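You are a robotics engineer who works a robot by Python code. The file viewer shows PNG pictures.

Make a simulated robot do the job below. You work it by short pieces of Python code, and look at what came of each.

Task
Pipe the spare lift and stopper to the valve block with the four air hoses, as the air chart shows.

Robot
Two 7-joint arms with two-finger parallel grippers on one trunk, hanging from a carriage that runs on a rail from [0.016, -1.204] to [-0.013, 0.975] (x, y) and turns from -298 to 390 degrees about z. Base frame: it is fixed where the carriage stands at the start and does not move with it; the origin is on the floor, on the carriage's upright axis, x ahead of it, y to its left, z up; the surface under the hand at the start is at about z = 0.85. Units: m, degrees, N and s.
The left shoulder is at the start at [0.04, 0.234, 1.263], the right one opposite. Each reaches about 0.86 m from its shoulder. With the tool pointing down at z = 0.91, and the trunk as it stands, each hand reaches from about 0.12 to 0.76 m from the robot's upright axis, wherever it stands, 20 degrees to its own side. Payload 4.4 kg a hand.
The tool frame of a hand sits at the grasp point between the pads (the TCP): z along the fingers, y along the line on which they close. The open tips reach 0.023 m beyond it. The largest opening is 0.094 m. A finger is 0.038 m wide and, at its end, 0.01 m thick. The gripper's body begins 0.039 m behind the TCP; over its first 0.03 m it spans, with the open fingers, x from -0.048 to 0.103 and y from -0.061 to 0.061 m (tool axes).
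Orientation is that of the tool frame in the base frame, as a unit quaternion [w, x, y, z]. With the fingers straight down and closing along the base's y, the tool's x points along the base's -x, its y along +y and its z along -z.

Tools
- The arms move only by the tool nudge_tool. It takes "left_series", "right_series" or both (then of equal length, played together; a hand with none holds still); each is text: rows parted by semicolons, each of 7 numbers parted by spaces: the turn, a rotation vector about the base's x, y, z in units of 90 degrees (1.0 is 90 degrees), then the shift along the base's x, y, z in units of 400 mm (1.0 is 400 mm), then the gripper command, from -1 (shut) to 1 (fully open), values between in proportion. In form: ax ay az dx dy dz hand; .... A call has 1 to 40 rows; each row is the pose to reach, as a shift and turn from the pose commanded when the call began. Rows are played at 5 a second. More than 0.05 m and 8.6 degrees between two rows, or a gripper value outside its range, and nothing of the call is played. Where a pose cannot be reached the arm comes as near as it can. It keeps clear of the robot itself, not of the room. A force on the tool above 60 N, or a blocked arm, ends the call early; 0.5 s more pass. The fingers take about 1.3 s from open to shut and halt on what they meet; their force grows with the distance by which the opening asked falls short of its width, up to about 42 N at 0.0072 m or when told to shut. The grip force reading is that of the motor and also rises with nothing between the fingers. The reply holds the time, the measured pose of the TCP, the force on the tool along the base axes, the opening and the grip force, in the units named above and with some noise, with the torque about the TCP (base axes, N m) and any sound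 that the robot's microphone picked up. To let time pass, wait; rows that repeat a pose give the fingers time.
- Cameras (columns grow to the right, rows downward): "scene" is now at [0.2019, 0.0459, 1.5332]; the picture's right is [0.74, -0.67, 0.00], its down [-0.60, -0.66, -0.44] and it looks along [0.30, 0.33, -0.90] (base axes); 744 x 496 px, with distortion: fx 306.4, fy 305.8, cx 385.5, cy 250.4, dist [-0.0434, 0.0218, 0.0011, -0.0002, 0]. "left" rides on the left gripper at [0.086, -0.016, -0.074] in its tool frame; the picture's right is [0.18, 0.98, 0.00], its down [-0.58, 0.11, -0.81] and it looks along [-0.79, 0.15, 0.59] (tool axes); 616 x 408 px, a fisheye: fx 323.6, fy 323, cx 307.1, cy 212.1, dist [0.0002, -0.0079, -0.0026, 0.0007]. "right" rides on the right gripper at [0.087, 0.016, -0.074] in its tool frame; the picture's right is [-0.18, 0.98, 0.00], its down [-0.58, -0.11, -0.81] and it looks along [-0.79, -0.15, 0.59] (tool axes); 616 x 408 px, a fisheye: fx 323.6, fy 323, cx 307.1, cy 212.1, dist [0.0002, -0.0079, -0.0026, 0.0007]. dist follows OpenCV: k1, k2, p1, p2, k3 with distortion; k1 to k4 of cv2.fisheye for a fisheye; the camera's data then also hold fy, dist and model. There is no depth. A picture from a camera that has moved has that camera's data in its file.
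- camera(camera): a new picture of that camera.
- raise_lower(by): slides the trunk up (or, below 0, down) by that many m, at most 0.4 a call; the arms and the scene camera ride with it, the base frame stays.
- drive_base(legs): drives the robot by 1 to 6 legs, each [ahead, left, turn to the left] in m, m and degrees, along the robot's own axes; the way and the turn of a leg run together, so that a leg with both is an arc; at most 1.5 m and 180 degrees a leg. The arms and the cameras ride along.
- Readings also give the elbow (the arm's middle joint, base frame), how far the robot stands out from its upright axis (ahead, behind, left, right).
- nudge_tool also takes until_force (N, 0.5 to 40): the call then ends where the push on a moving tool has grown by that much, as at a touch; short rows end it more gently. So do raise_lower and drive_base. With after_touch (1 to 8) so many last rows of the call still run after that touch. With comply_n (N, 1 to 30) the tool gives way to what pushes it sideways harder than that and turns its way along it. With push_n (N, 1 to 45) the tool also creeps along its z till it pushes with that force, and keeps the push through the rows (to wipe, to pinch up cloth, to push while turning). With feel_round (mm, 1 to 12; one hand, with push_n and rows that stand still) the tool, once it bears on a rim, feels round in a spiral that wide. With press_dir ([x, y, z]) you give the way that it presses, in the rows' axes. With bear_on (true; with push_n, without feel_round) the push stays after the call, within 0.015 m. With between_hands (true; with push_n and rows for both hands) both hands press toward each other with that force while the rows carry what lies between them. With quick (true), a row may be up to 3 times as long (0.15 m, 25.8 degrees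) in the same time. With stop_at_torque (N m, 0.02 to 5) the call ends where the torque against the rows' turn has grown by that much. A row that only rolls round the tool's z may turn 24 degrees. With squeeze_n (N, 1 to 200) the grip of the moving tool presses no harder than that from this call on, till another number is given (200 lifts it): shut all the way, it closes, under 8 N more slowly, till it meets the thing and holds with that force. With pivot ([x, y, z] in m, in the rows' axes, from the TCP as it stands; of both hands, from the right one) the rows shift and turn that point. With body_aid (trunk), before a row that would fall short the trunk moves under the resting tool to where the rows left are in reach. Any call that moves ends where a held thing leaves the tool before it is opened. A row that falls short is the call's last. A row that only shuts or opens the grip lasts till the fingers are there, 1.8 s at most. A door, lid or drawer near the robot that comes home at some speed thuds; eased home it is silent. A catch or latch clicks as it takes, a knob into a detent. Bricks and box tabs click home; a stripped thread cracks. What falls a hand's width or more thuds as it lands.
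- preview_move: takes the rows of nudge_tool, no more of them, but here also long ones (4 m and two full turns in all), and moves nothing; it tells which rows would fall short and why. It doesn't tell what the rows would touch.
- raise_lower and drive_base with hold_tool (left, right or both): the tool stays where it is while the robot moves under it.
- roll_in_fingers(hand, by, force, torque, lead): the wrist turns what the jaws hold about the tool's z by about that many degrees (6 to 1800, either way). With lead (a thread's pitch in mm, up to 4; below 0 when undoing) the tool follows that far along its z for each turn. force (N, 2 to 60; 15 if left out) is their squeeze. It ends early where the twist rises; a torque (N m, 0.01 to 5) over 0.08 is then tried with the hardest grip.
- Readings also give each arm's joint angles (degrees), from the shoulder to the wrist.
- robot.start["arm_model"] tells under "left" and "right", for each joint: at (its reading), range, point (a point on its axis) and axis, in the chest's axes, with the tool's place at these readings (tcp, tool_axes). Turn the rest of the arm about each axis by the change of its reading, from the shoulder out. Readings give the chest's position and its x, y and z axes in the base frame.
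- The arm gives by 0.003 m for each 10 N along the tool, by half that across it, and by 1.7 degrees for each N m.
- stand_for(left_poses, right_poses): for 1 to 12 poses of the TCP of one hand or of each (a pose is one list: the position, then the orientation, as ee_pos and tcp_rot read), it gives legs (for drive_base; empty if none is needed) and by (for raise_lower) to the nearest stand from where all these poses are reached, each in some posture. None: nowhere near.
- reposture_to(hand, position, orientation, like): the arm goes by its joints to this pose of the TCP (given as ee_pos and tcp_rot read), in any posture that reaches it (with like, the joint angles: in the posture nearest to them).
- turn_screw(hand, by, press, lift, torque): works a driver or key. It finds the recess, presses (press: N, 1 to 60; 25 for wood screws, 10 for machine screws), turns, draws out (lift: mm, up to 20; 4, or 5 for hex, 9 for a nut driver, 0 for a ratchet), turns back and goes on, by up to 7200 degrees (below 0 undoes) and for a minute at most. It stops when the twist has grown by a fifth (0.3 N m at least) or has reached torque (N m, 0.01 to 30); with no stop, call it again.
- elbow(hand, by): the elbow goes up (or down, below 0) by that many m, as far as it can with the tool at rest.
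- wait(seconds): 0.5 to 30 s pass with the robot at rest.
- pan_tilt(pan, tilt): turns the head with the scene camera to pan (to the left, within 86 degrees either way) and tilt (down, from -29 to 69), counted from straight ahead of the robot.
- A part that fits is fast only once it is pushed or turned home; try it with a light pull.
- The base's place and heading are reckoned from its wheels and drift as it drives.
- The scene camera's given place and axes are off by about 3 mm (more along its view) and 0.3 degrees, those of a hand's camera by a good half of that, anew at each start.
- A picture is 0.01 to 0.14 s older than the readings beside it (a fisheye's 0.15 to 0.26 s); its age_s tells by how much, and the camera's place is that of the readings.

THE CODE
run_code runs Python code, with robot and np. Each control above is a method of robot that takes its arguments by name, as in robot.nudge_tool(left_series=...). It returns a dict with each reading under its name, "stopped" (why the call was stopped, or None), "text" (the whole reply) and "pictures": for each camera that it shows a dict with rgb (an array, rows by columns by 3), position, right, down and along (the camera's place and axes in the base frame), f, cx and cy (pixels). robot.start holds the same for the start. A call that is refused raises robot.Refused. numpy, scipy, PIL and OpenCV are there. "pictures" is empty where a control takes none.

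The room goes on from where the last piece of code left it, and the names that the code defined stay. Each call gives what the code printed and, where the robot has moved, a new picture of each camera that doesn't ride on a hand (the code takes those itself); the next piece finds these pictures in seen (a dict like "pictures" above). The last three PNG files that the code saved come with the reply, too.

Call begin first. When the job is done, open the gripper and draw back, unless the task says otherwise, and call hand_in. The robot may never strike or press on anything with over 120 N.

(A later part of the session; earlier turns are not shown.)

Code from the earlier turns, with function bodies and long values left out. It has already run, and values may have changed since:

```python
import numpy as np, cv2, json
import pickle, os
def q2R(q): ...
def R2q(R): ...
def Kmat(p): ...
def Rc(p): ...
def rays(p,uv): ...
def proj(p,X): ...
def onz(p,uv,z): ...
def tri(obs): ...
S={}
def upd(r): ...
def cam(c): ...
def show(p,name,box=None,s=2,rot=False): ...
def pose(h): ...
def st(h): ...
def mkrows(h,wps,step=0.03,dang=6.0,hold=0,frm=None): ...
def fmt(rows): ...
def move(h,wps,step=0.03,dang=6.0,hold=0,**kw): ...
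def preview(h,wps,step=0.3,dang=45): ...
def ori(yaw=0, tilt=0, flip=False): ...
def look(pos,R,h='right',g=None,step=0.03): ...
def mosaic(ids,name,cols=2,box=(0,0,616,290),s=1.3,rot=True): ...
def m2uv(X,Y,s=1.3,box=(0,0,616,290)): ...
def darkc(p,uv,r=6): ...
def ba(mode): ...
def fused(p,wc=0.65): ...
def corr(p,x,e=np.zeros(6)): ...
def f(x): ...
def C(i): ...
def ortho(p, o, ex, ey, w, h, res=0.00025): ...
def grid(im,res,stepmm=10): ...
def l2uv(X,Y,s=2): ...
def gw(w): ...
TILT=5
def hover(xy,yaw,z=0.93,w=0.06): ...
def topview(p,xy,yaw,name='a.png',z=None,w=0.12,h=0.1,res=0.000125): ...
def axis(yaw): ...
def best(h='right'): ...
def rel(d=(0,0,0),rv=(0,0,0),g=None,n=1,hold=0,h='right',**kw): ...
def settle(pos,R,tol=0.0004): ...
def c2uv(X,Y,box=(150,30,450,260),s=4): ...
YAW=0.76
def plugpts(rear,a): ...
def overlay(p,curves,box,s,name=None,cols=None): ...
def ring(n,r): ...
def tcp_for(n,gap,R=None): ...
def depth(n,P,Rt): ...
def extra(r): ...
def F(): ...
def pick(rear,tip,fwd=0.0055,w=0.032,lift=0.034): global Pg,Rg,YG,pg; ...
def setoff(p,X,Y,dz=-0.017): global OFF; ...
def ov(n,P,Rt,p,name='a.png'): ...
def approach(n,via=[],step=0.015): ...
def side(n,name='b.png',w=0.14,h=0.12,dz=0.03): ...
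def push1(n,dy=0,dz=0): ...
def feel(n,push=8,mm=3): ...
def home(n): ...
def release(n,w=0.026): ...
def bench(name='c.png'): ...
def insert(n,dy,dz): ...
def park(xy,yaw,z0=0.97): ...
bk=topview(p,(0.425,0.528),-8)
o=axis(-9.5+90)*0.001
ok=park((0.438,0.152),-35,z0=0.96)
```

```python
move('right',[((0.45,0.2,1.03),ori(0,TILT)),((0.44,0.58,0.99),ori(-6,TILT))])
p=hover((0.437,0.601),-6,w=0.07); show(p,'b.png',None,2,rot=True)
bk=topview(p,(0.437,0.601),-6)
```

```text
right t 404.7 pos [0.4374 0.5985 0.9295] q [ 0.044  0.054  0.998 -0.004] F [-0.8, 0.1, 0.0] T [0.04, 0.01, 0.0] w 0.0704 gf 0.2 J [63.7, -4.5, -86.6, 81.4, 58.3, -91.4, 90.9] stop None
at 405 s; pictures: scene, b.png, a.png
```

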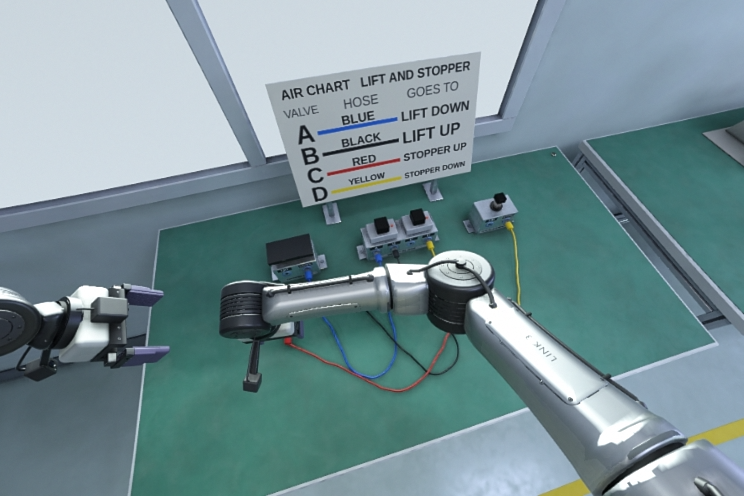

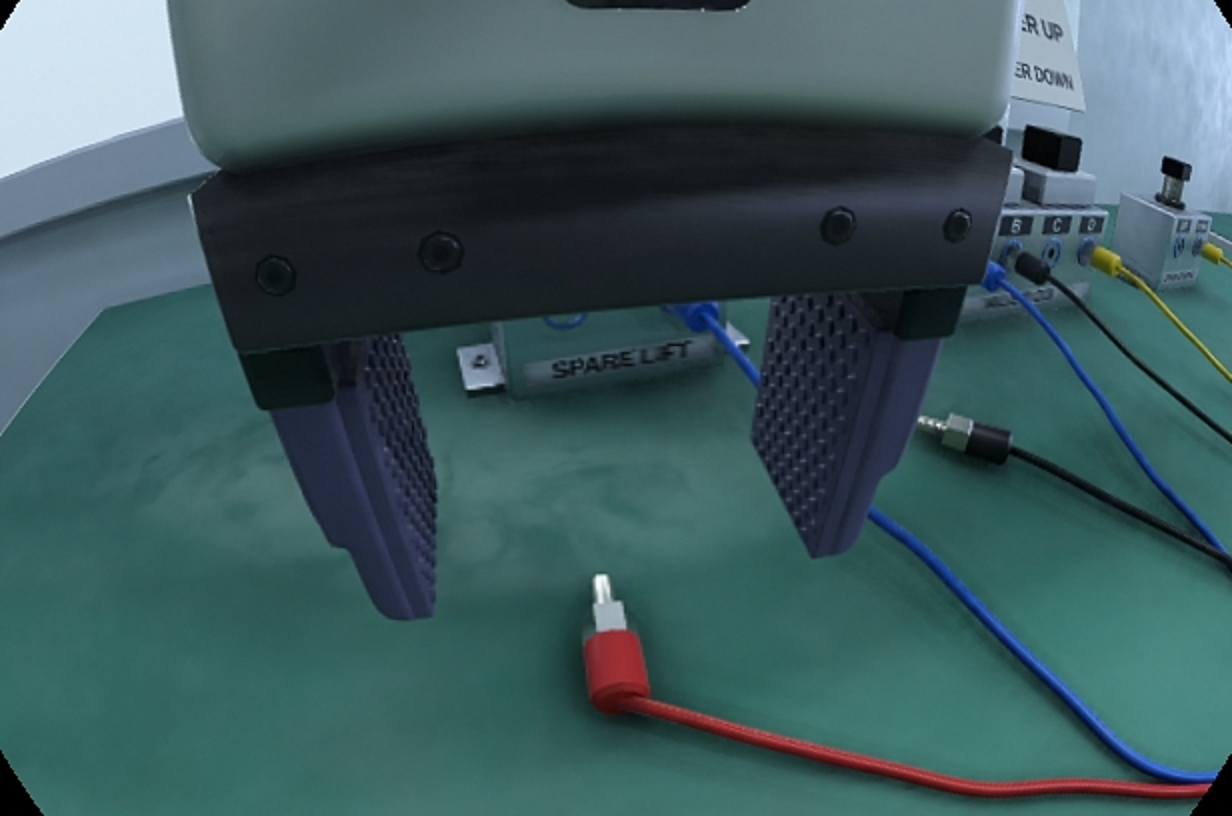

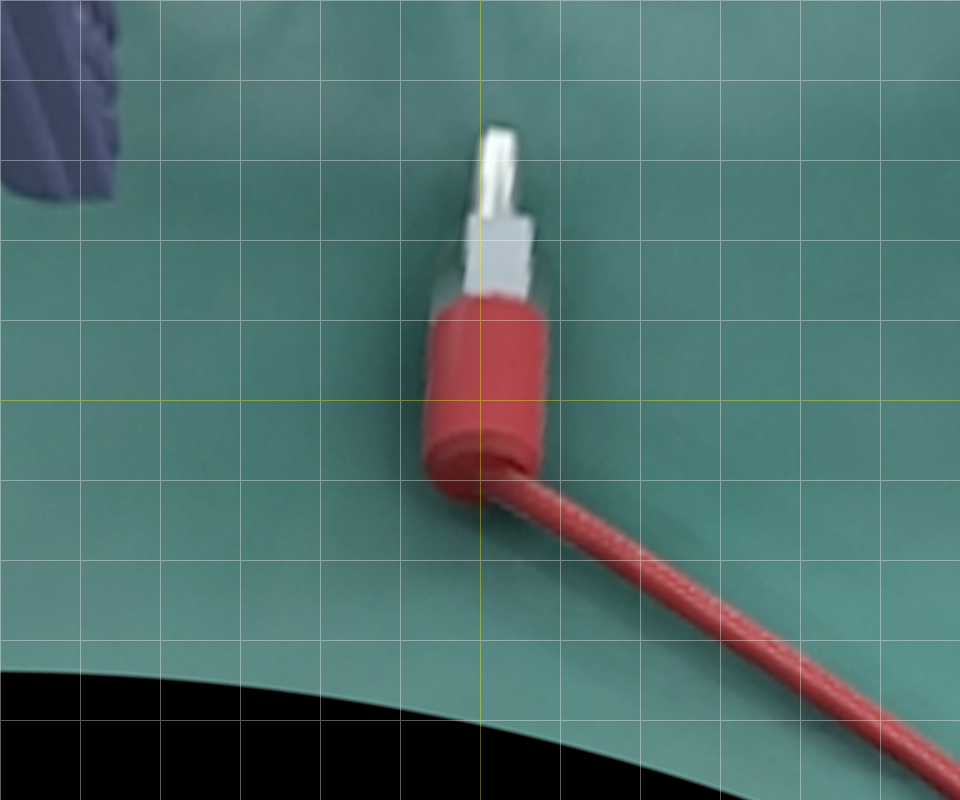

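```python
rear=bk(482,470); 
p=pick(rear,bk(499,145),fwd=-0.0135,w=0.028,lift=0.012)
if p is not None:
    y2=48; tg=rear+0.0135*axis(y2)+np.array([0,0.003,0])
    move('right',[((tg[0],tg[1],0.888),ori(y2,TILT))],step=0.004,dang=4,hold=1)
    r=rel((0,0,-0.018),n=18,until_force=2); P,Rt,p=best(); print(P,S['right_mean force'])
    rel((0,0,0.0006),hold=1)
    rel(g=gw(0.024),hold=2); P,Rt,p=best(); st('right'); overlay(p,[],(150,30,450,260),4,'b.png')
```

```text
yaw -9.0 len 40.7 [0.4283 0.6017 0.8577]
err mm [ 0.2 -0.7  0.9] deg [-0.21  0.06 -0.28]
 -> mm [-0.1  0.6 -0.6] [ 0.05 -0.01  0.01]
STOPPED: stopped in row 15 (right hand): the force on the tool changed by as much as was asked; the commanded pose now lies on the row's line, as far along as the tool got
touch [0.4419 0.5978 0.874 ] [  0.3154  -1.711  -10.0359] [-0.42, 0.18, -0.21]
right t 415.5 pos [0.4399 0.5989 0.8749] q [ 0.043  0.078  0.996 -0.004] F [0.3, -0.4, 0.4] T [-0.03, 0.01, 0.0] w 0.0134 gf 41.8 J [59.1, -5.6, -88.5, 75.0, 54.1, -86.5, 90.6] stop None
right t 417.6 pos [0.4414 0.5998 0.8877] q [ 0.043  0.078  0.996 -0.004] F [-0.3, 0.2, 0.1] T [0.0, -0.03, -0.01] w 0.0134 gf 42.7 J [59.9, -5.3, -87.7, 76.5, 54.7, -88.0, 91.0] stop None
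STOPPED: stopped in row 14 (right hand): the force on the tool changed by as much as was asked; the commanded pose now lies on the row's line, as far along as the tool got
[0.4363 0.6158 0.875 ] [0.13, 0.11, 0.13]
right t 427.1 pos [0.4388 0.6151 0.8759] q [ 0.041 -0.403  0.914  0.016] F [0.6, 0.3, 0.1] T [0.01, 0.01, -0.02] w 0.0244 gf 0.0 J [63.6, -6.1, -94.3, 74.7, 61.6, -78.2, 36.4] stop None
at 427 s; pictures: scene, a.png, b.png
```

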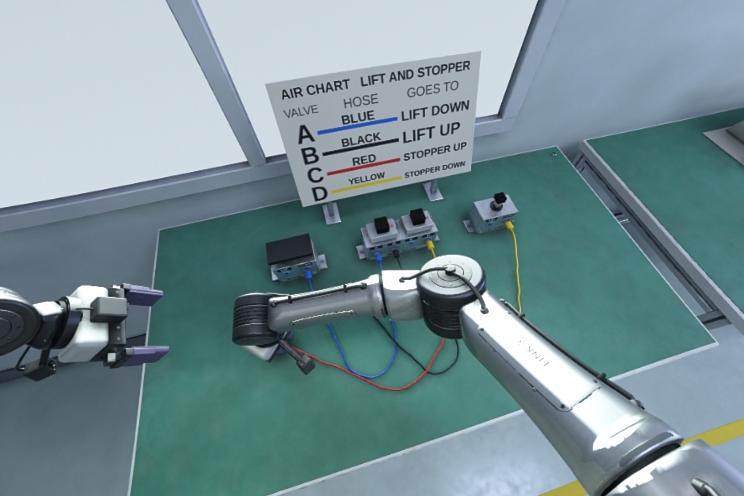

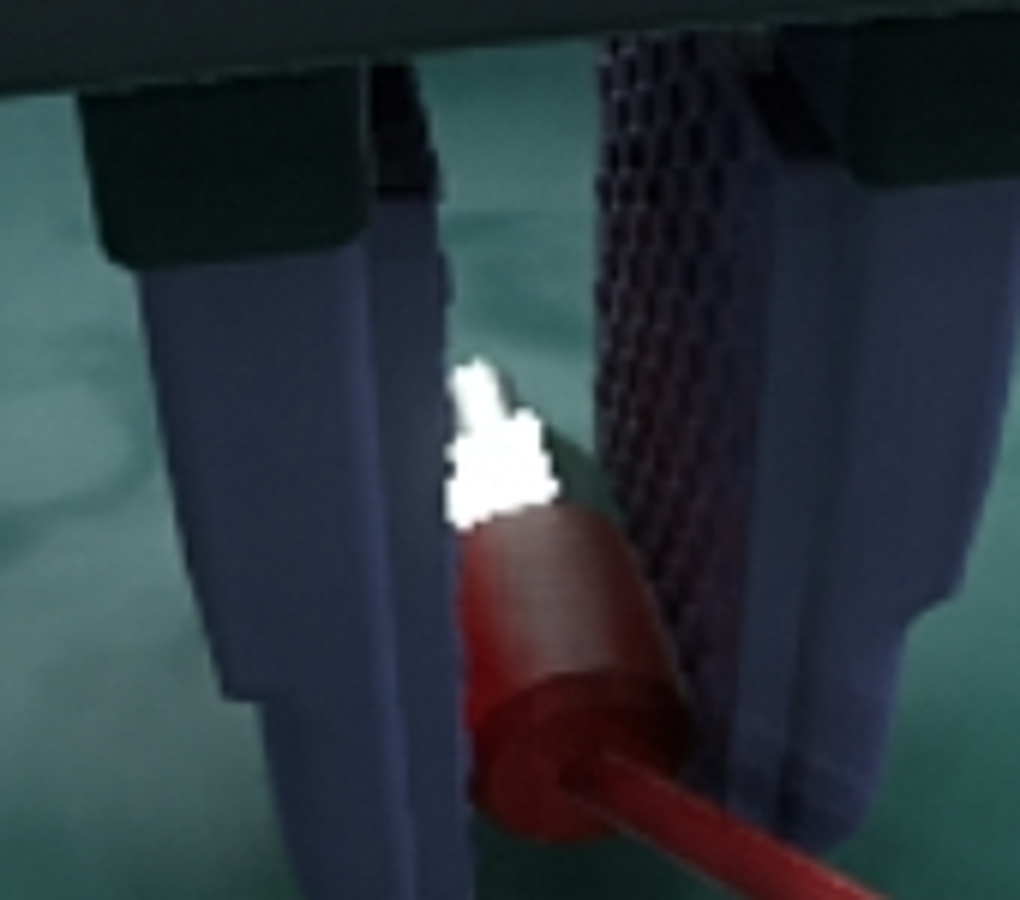

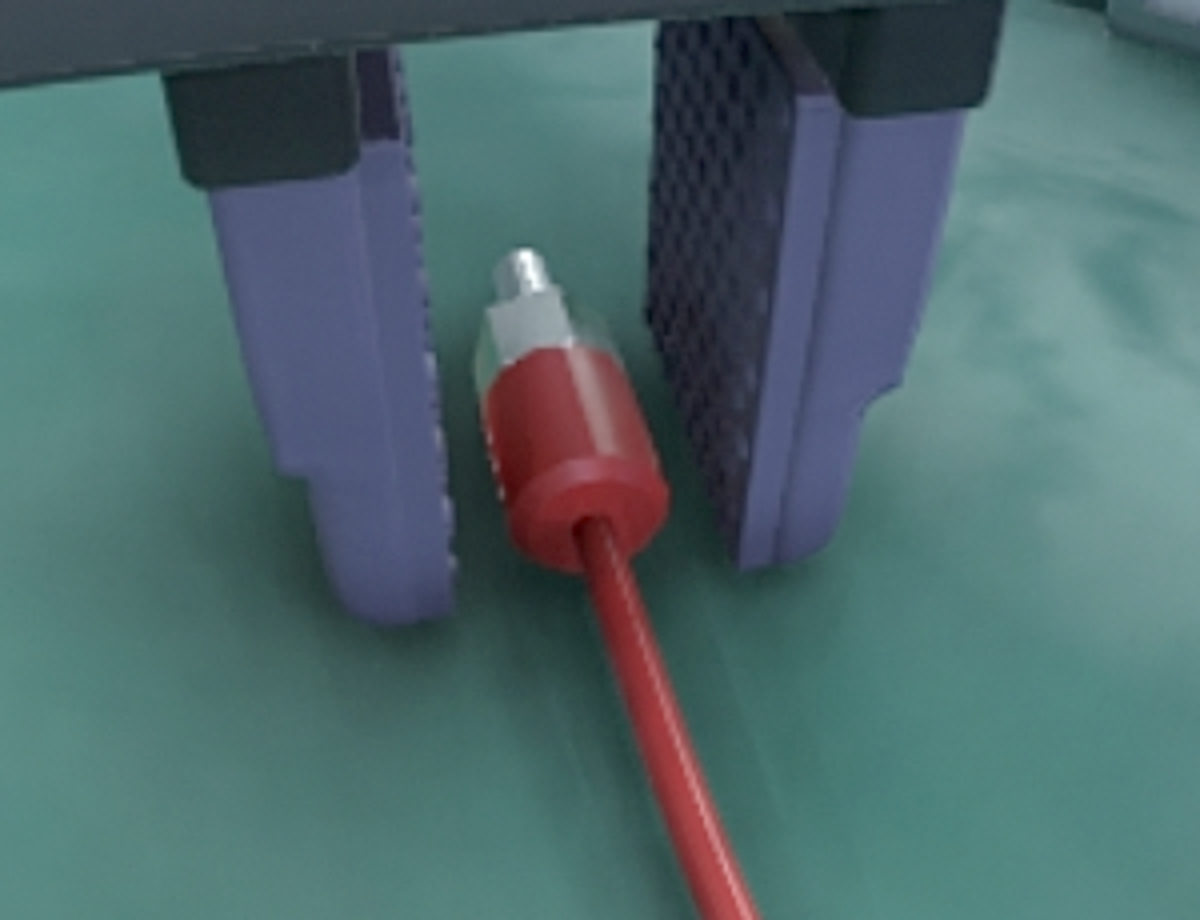

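```python
rr=onz(C(p),c2uv(588,517),0.8575)[0]; print(rr,(rr-P)@axis(48),(rr-P)@axis(138))
tg=rr-0.006*axis(48); d=tg-P; d[2]=0
rel(d,n=6,hold=1); P,Rt,p=best(); print(P-tg)
e=tg-P; e[2]=0.8749-P[2]; rel(e,hold=1)
rel(g=-1,hold=1); P,Rt,p=best(); st('right'); print(P)
rel((0,0,0.034),n=4,hold=1); P,Rt,p=best(); st('right'); overlay(p,[],(230,110,400,260),6,'a.png')
```

```text
[0.4296 0.6067 0.8575] -0.011854612019010443 0.0004038121709004299
[-0.0007  0.0011  0.0184]
right t 431.3 pos [0.4266 0.6016 0.8748] q [ 0.041 -0.403  0.914  0.016] F [-0.4, 0.2, 0.0] T [0.0, -0.01, 0.01] w 0.0131 gf 42.1 J [63.2, -3.5, -94.6, 79.5, 60.7, -79.0, 38.7] stop None
[0.4262 0.6018 0.8739]
right t 433.1 pos [0.4253 0.6024 0.908 ] q [ 0.041 -0.403  0.914  0.016] F [-0.2, 0.2, 0.5] T [0.01, 0.0, 0.0] w 0.0131 gf 41.2 J [65.5, -2.8, -92.5, 83.2, 62.4, -82.4, 40.1] stop None
at 433 s; pictures: scene, a.png
```

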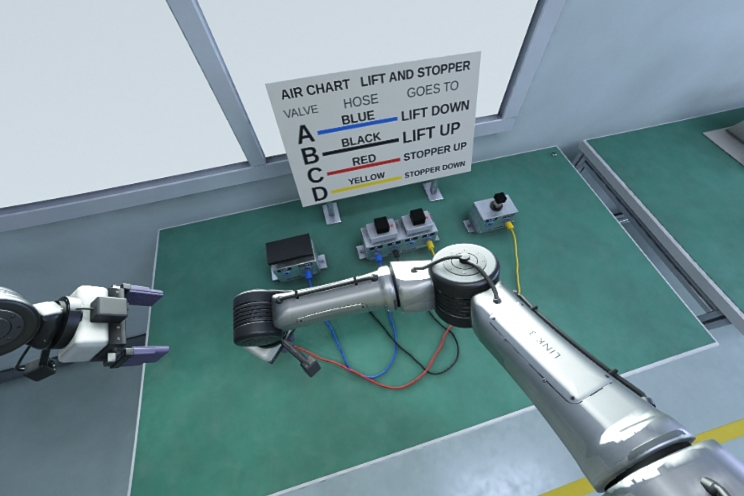

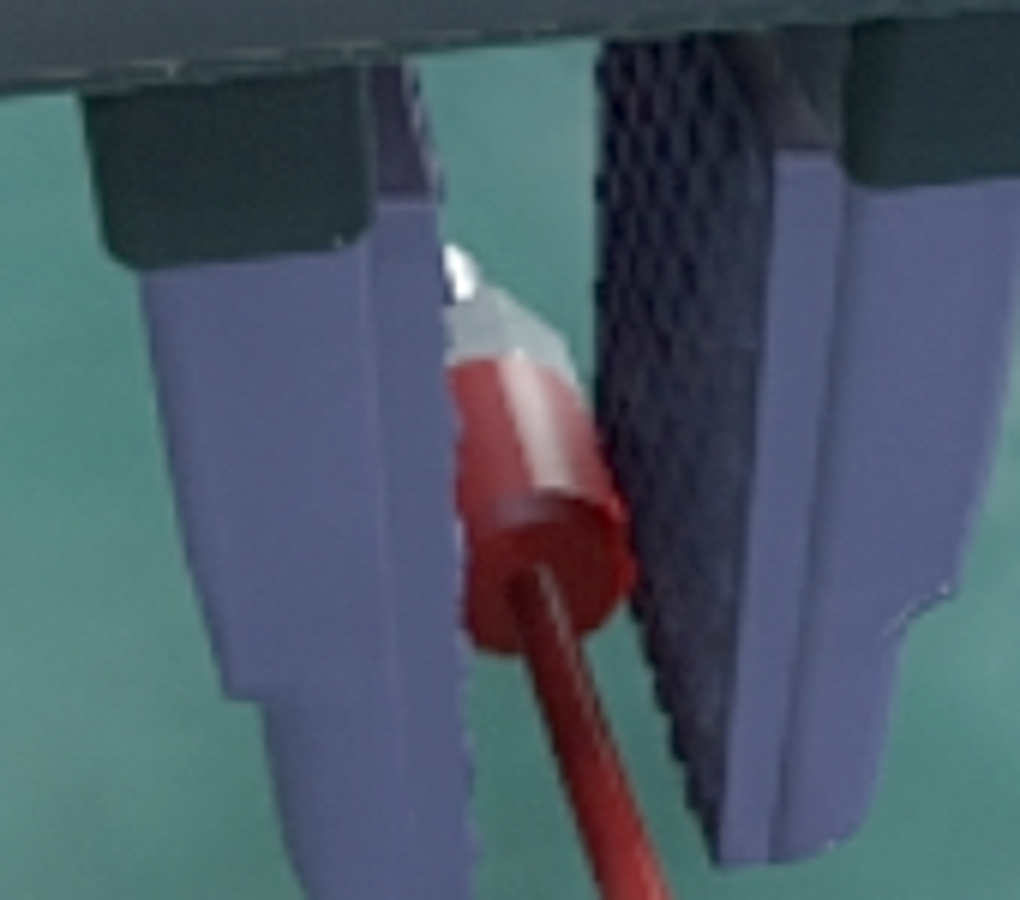

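```python
setoff(p,536,572,-0.0172)
move('right',[((0.43,0.58,0.99),ori(42,TILT)),((0.49,0.45,1.01),ori(20,TILT)),((0.515,0.272,0.99),ori(YAW,TILT))],step=0.015,hold=1); st('right')
P,Rt,p=approach('C',step=0.01); sc=bench()
```

```text
rear in hand mm [  6.2192  -0.0379 -17.2   ]
right t 439.5 pos [0.5139 0.2716 0.9905] q [ 0.044 -0.009  0.999  0.002] F [1.0, 0.7, -1.2] T [-0.01, 0.01, -0.01] w 0.0131 gf 41.8 J [68.8, 40.9, -79.1, 104.2, 69.5, -88.1, 60.7] stop None
err mm [ 0.2 -1.1 -2. ] deg [ 0.31 -0.18  0.2 ]
 -> mm [-0.9  0.2 -0.3] [-0.22  0.04  0.13]
right t 445.2 pos [0.5356 0.2717 0.9091] q [ 0.044 -0.006  0.999  0.002] F [0.5, -0.1, -0.2] T [-0.02, 0.02, -0.01] w 0.0131 gf 42.8 J [63.5, 37.1, -82.3, 93.5, 64.4, -79.9, 56.5] stop None
[-3.1 -0.3  0.3]
at 445 s; pictures: scene, a.png, c.png
```

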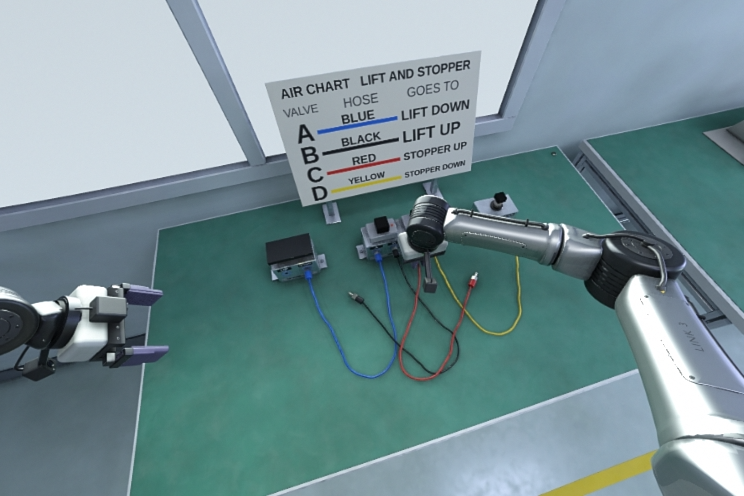

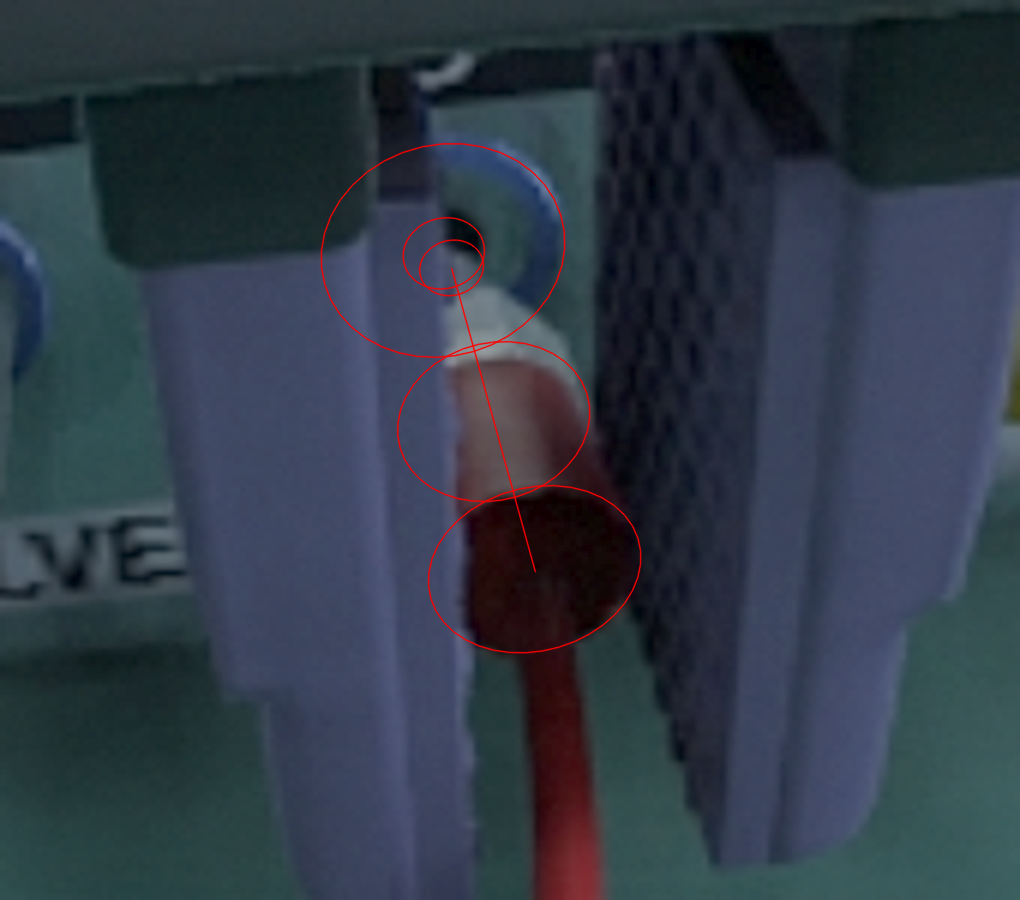

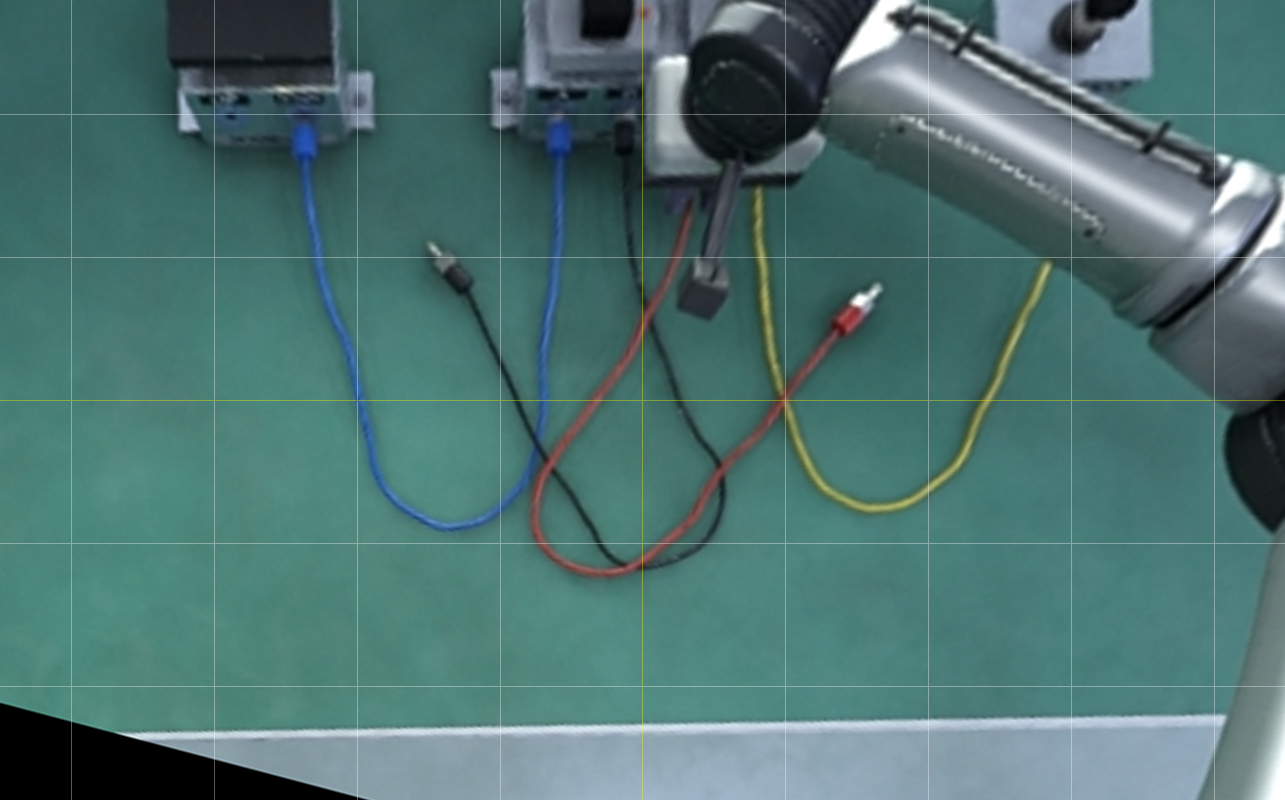

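```python
ok=insert('C',0.0001,0.0006); print(ok)
if ok:
    os.replace('a.png','b.png'); ok=release('C',w=0.024); print(ok)
```

```text
STOPPED: stopped in row 12 (right hand): the force on the tool changed by as much as was asked; the commanded pose now lies on the row's line, as far along as the tool got
right t 448.6 pos [0.5416 0.2701 0.9092] q [ 0.044 -0.006  0.999  0.002] F [-2.2, 0.5, 1.1] T [-0.01, 0.01, -0.02] w 0.0131 gf 42.0 J [63.7, 36.6, -82.0, 92.3, 64.6, -79.9, 55.6] stop stopped in row 12 (right hand): the force on the tool changed by as much as was asked; the commanded pose now lies on the row's line, as far along as the tool got
[ 1.9 -0.8 -0.2] [-2.39, 0.69, 1.11] 
STOPPED: stopped in row 3 (right hand): it sank and bears again, or is held from two sides; the commanded pose is now the measured one
['the right tool went since the first touch: [0.0072, 0.0003, 0.001]', 'stopped in row 3 (right hand): it sank and bears again, or is held from two sides; the commanded pose is now the measured one']
right t 452.5 pos [0.5497 0.2718 0.9095] q [ 0.039 -0.005  0.999  0.003] F [-1.4, 1.6, -1.2] T [0.01, 0.07, 0.01] w 0.0131 gf 41.7 J [64.0, 35.8, -81.6, 90.3, 65.5, -80.3, 54.2] stop stopped in row 3 (right hand): it sank and bears again, or is held from two sides; the commanded pose is now the measured one
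[ 9.2 -0.1  0.8] [-1.8, 0.39, -1.58]
['heard: snap']
right t 458.5 pos [0.5551 0.2704 0.9097] q [ 0.041 -0.006  0.999  0.001] F [-19.7, -1.0, 5.9] T [-0.02, 0.06, -0.03] w 0.0131 gf 42.0 J [64.3, 34.9, -81.4, 88.7, 65.1, -80.2, 53.4] stop None
[15.2 -0.8  0.3] [-19.71, -1.48, 6.13]
True
[15.  -0.7 -0.3] [-9.78, -0.78, 2.92] []
[14.8 -1.2  0.5] [3.92, 1.39, -4.76] []
neutral [ 0.53  0.25 -3.16]
right t 464.7 pos [0.5539 0.2712 0.9109] q [ 0.05  -0.006  0.999 -0.001] F [0.1, -0.2, -0.2] T [0.0, -0.01, -0.02] w 0.0242 gf 0.1 J [63.9, 35.5, -81.5, 90.1, 64.1, -79.9, 54.4] stop None
[]
True
at 468 s; pictures: scene, b.png, a.png
```

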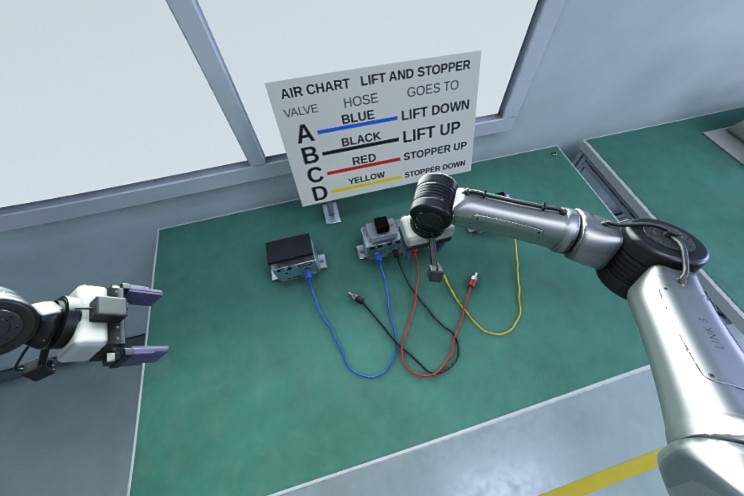

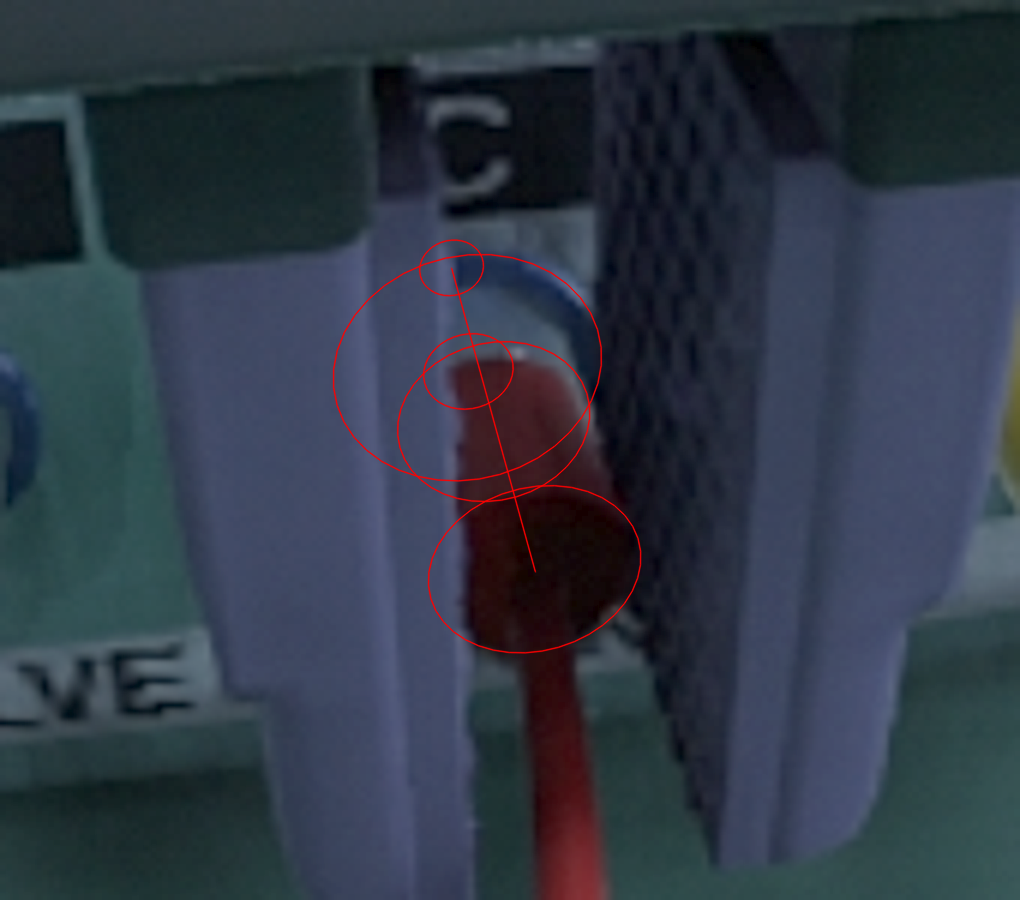

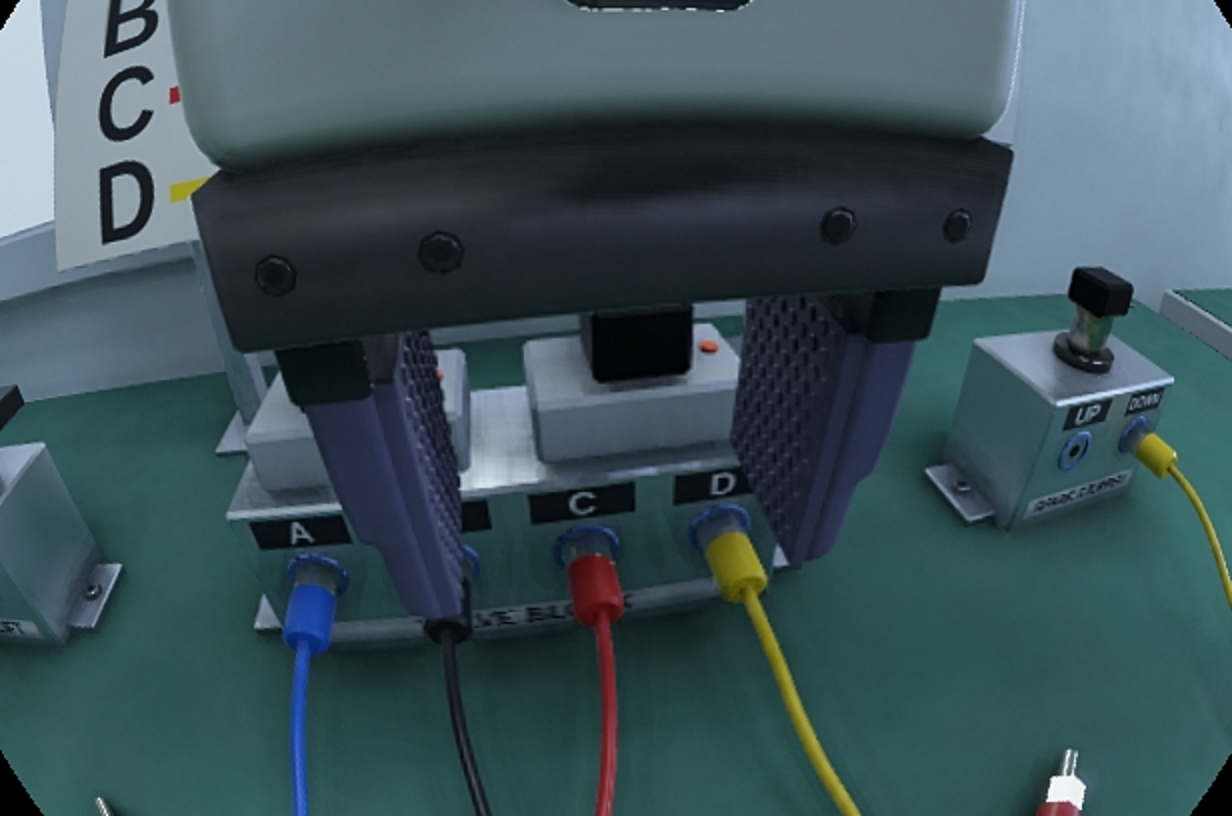

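```python
move('right',[((0.47,0.17,0.97),ori(-35,TILT))])
p=hover((0.458,0.153),-40); show(p,'b.png',None,2,rot=True)
bk=topview(p,(0.458,0.153),-40)
```

```text
right t 471.0 pos [0.4573 0.1537 0.9307] q [ 0.039  0.344  0.938 -0.017] F [0.0, -0.2, 0.5] T [0.0, 0.02, -0.01] w 0.0603 gf 0.0 J [58.2, 57.0, -77.3, 111.1, 64.1, -83.5, 94.5] stop None
at 471 s; pictures: scene, b.png, a.png
```

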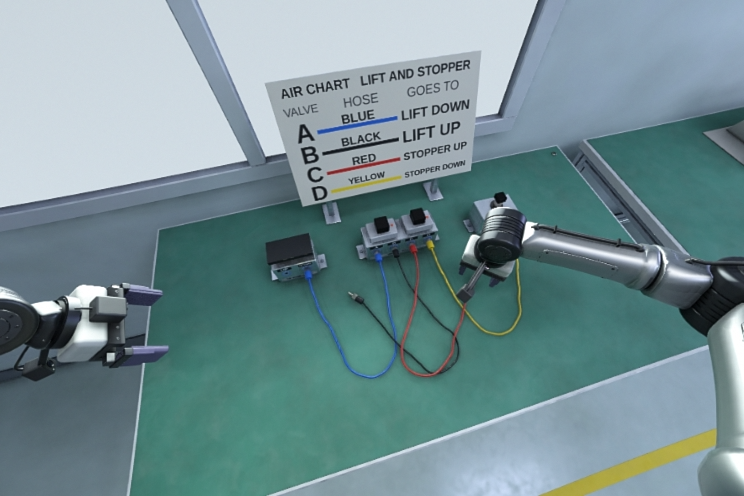

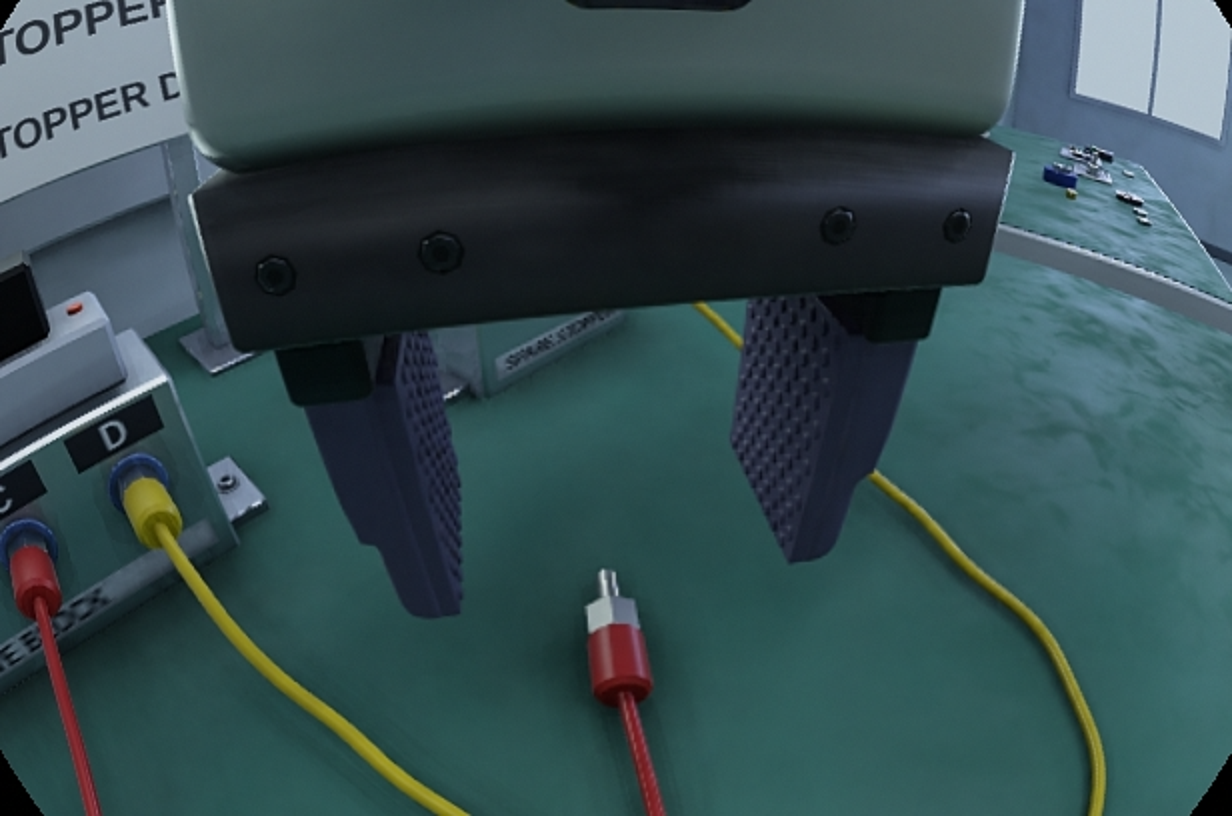

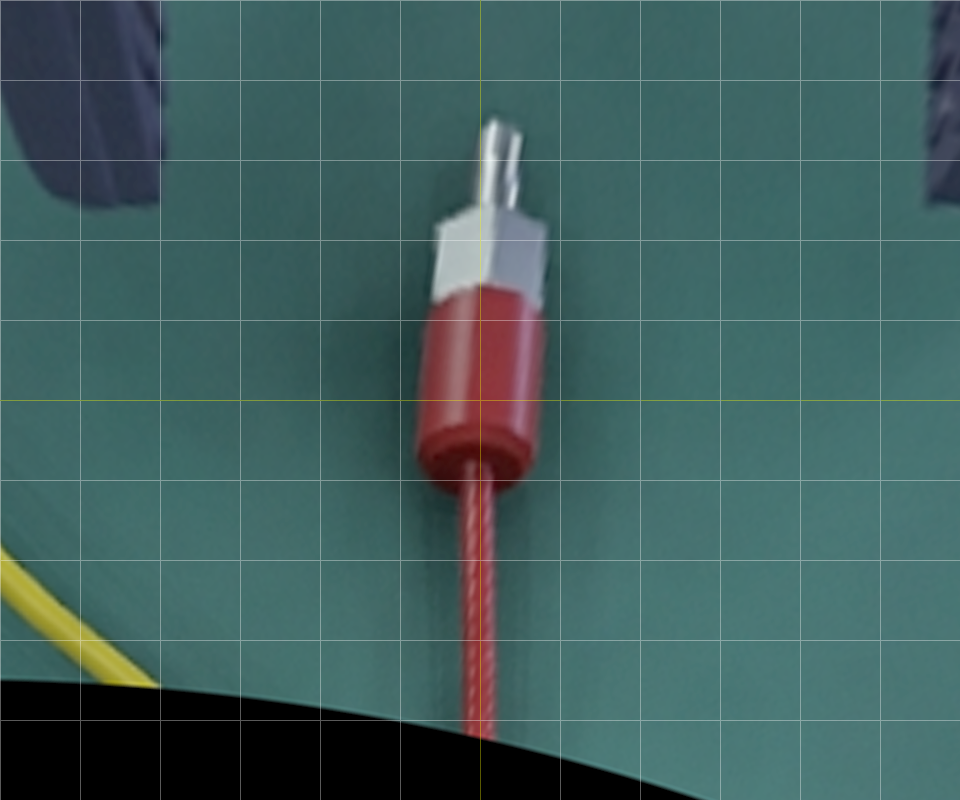

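```python
p=pick(bk(476,463),bk(501,137),fwd=0.006)
```

```text
yaw -44.4 len 40.9 [0.4523 0.1584 0.8577]
err mm [ 0.5 -1.   0.1] deg [-0.1  -0.36 -0.12]
 -> mm [-0.3  0.6  0.6] [ 0.02  0.22 -0.05]
STOPPED: stopped in row 14 (right hand): the force on the tool changed by as much as was asked; the commanded pose now lies on the row's line, as far along as the tool got
touch [0.4477 0.1615 0.8746] [-0.2684 -1.1687 -9.3666] [-0.05, 0.03, 0.23]
right t 481.3 pos [0.4471 0.1632 0.8756] q [ 0.042  0.377  0.925 -0.017] F [0.8, -0.9, 0.3] T [-0.05, 0.02, -0.03] w 0.0132 gf 42.1 J [52.5, 54.3, -78.6, 108.3, 58.1, -79.3, 99.8] stop None
right t 483.0 pos [0.4476 0.1637 0.9079] q [ 0.042  0.377  0.925 -0.017] F [0.1, 0.2, 0.4] T [-0.01, -0.01, 0.0] w 0.0132 gf 42.2 J [54.7, 55.7, -76.7, 111.4, 60.8, -82.8, 100.1] stop None
at 483 s; pictures: scene, a.png
```

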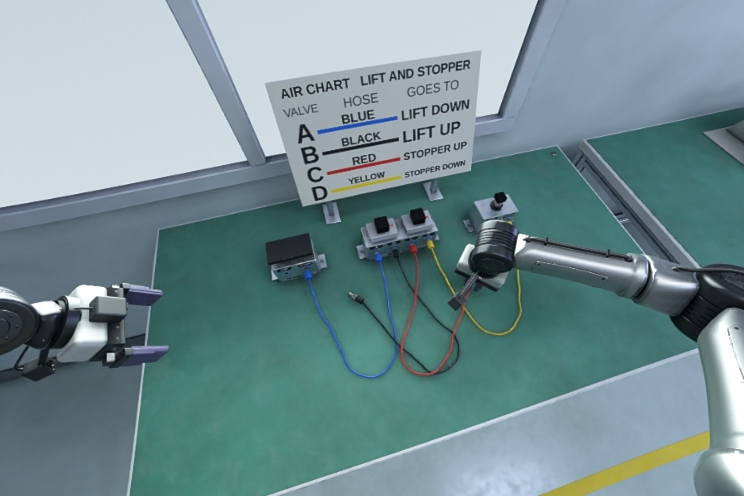

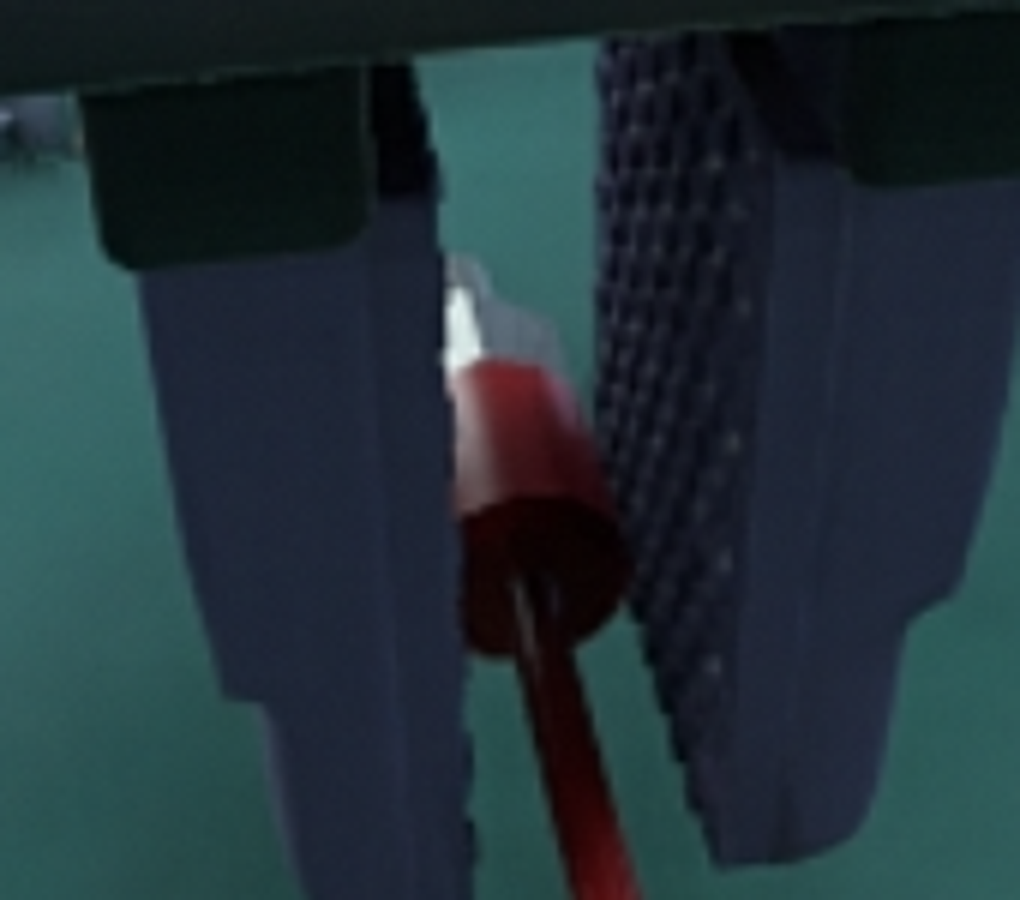

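```python
setoff(p,536,578,-0.0177)
P,Rt,p=approach('SU',[((0.47,0.13,0.94),ori(-30,TILT)),((0.512,0.06,0.94),ori(YAW,TILT))],step=0.01); sc=bench()
```

```text
rear in hand mm [  6.1921  -0.0204 -17.7   ]
err mm [-0.9  1.1  0.2] deg [-0.19  0.01  0.15]
 -> mm [-0.7 -0.3 -1.5] [ 0.41 -0.07 -0.37]
right t 490.4 pos [0.5394 0.0573 0.9106] q [ 0.043 -0.01   0.999 -0.003] F [-0.1, -0.4, 0.6] T [0.02, 0.01, 0.0] w 0.0132 gf 41.9 J [60.6, 56.8, -77.2, 87.7, 71.7, -73.3, 30.5] stop None
[-3.3  0.5  1.4]
at 490 s; pictures: scene, a.png, c.png
```

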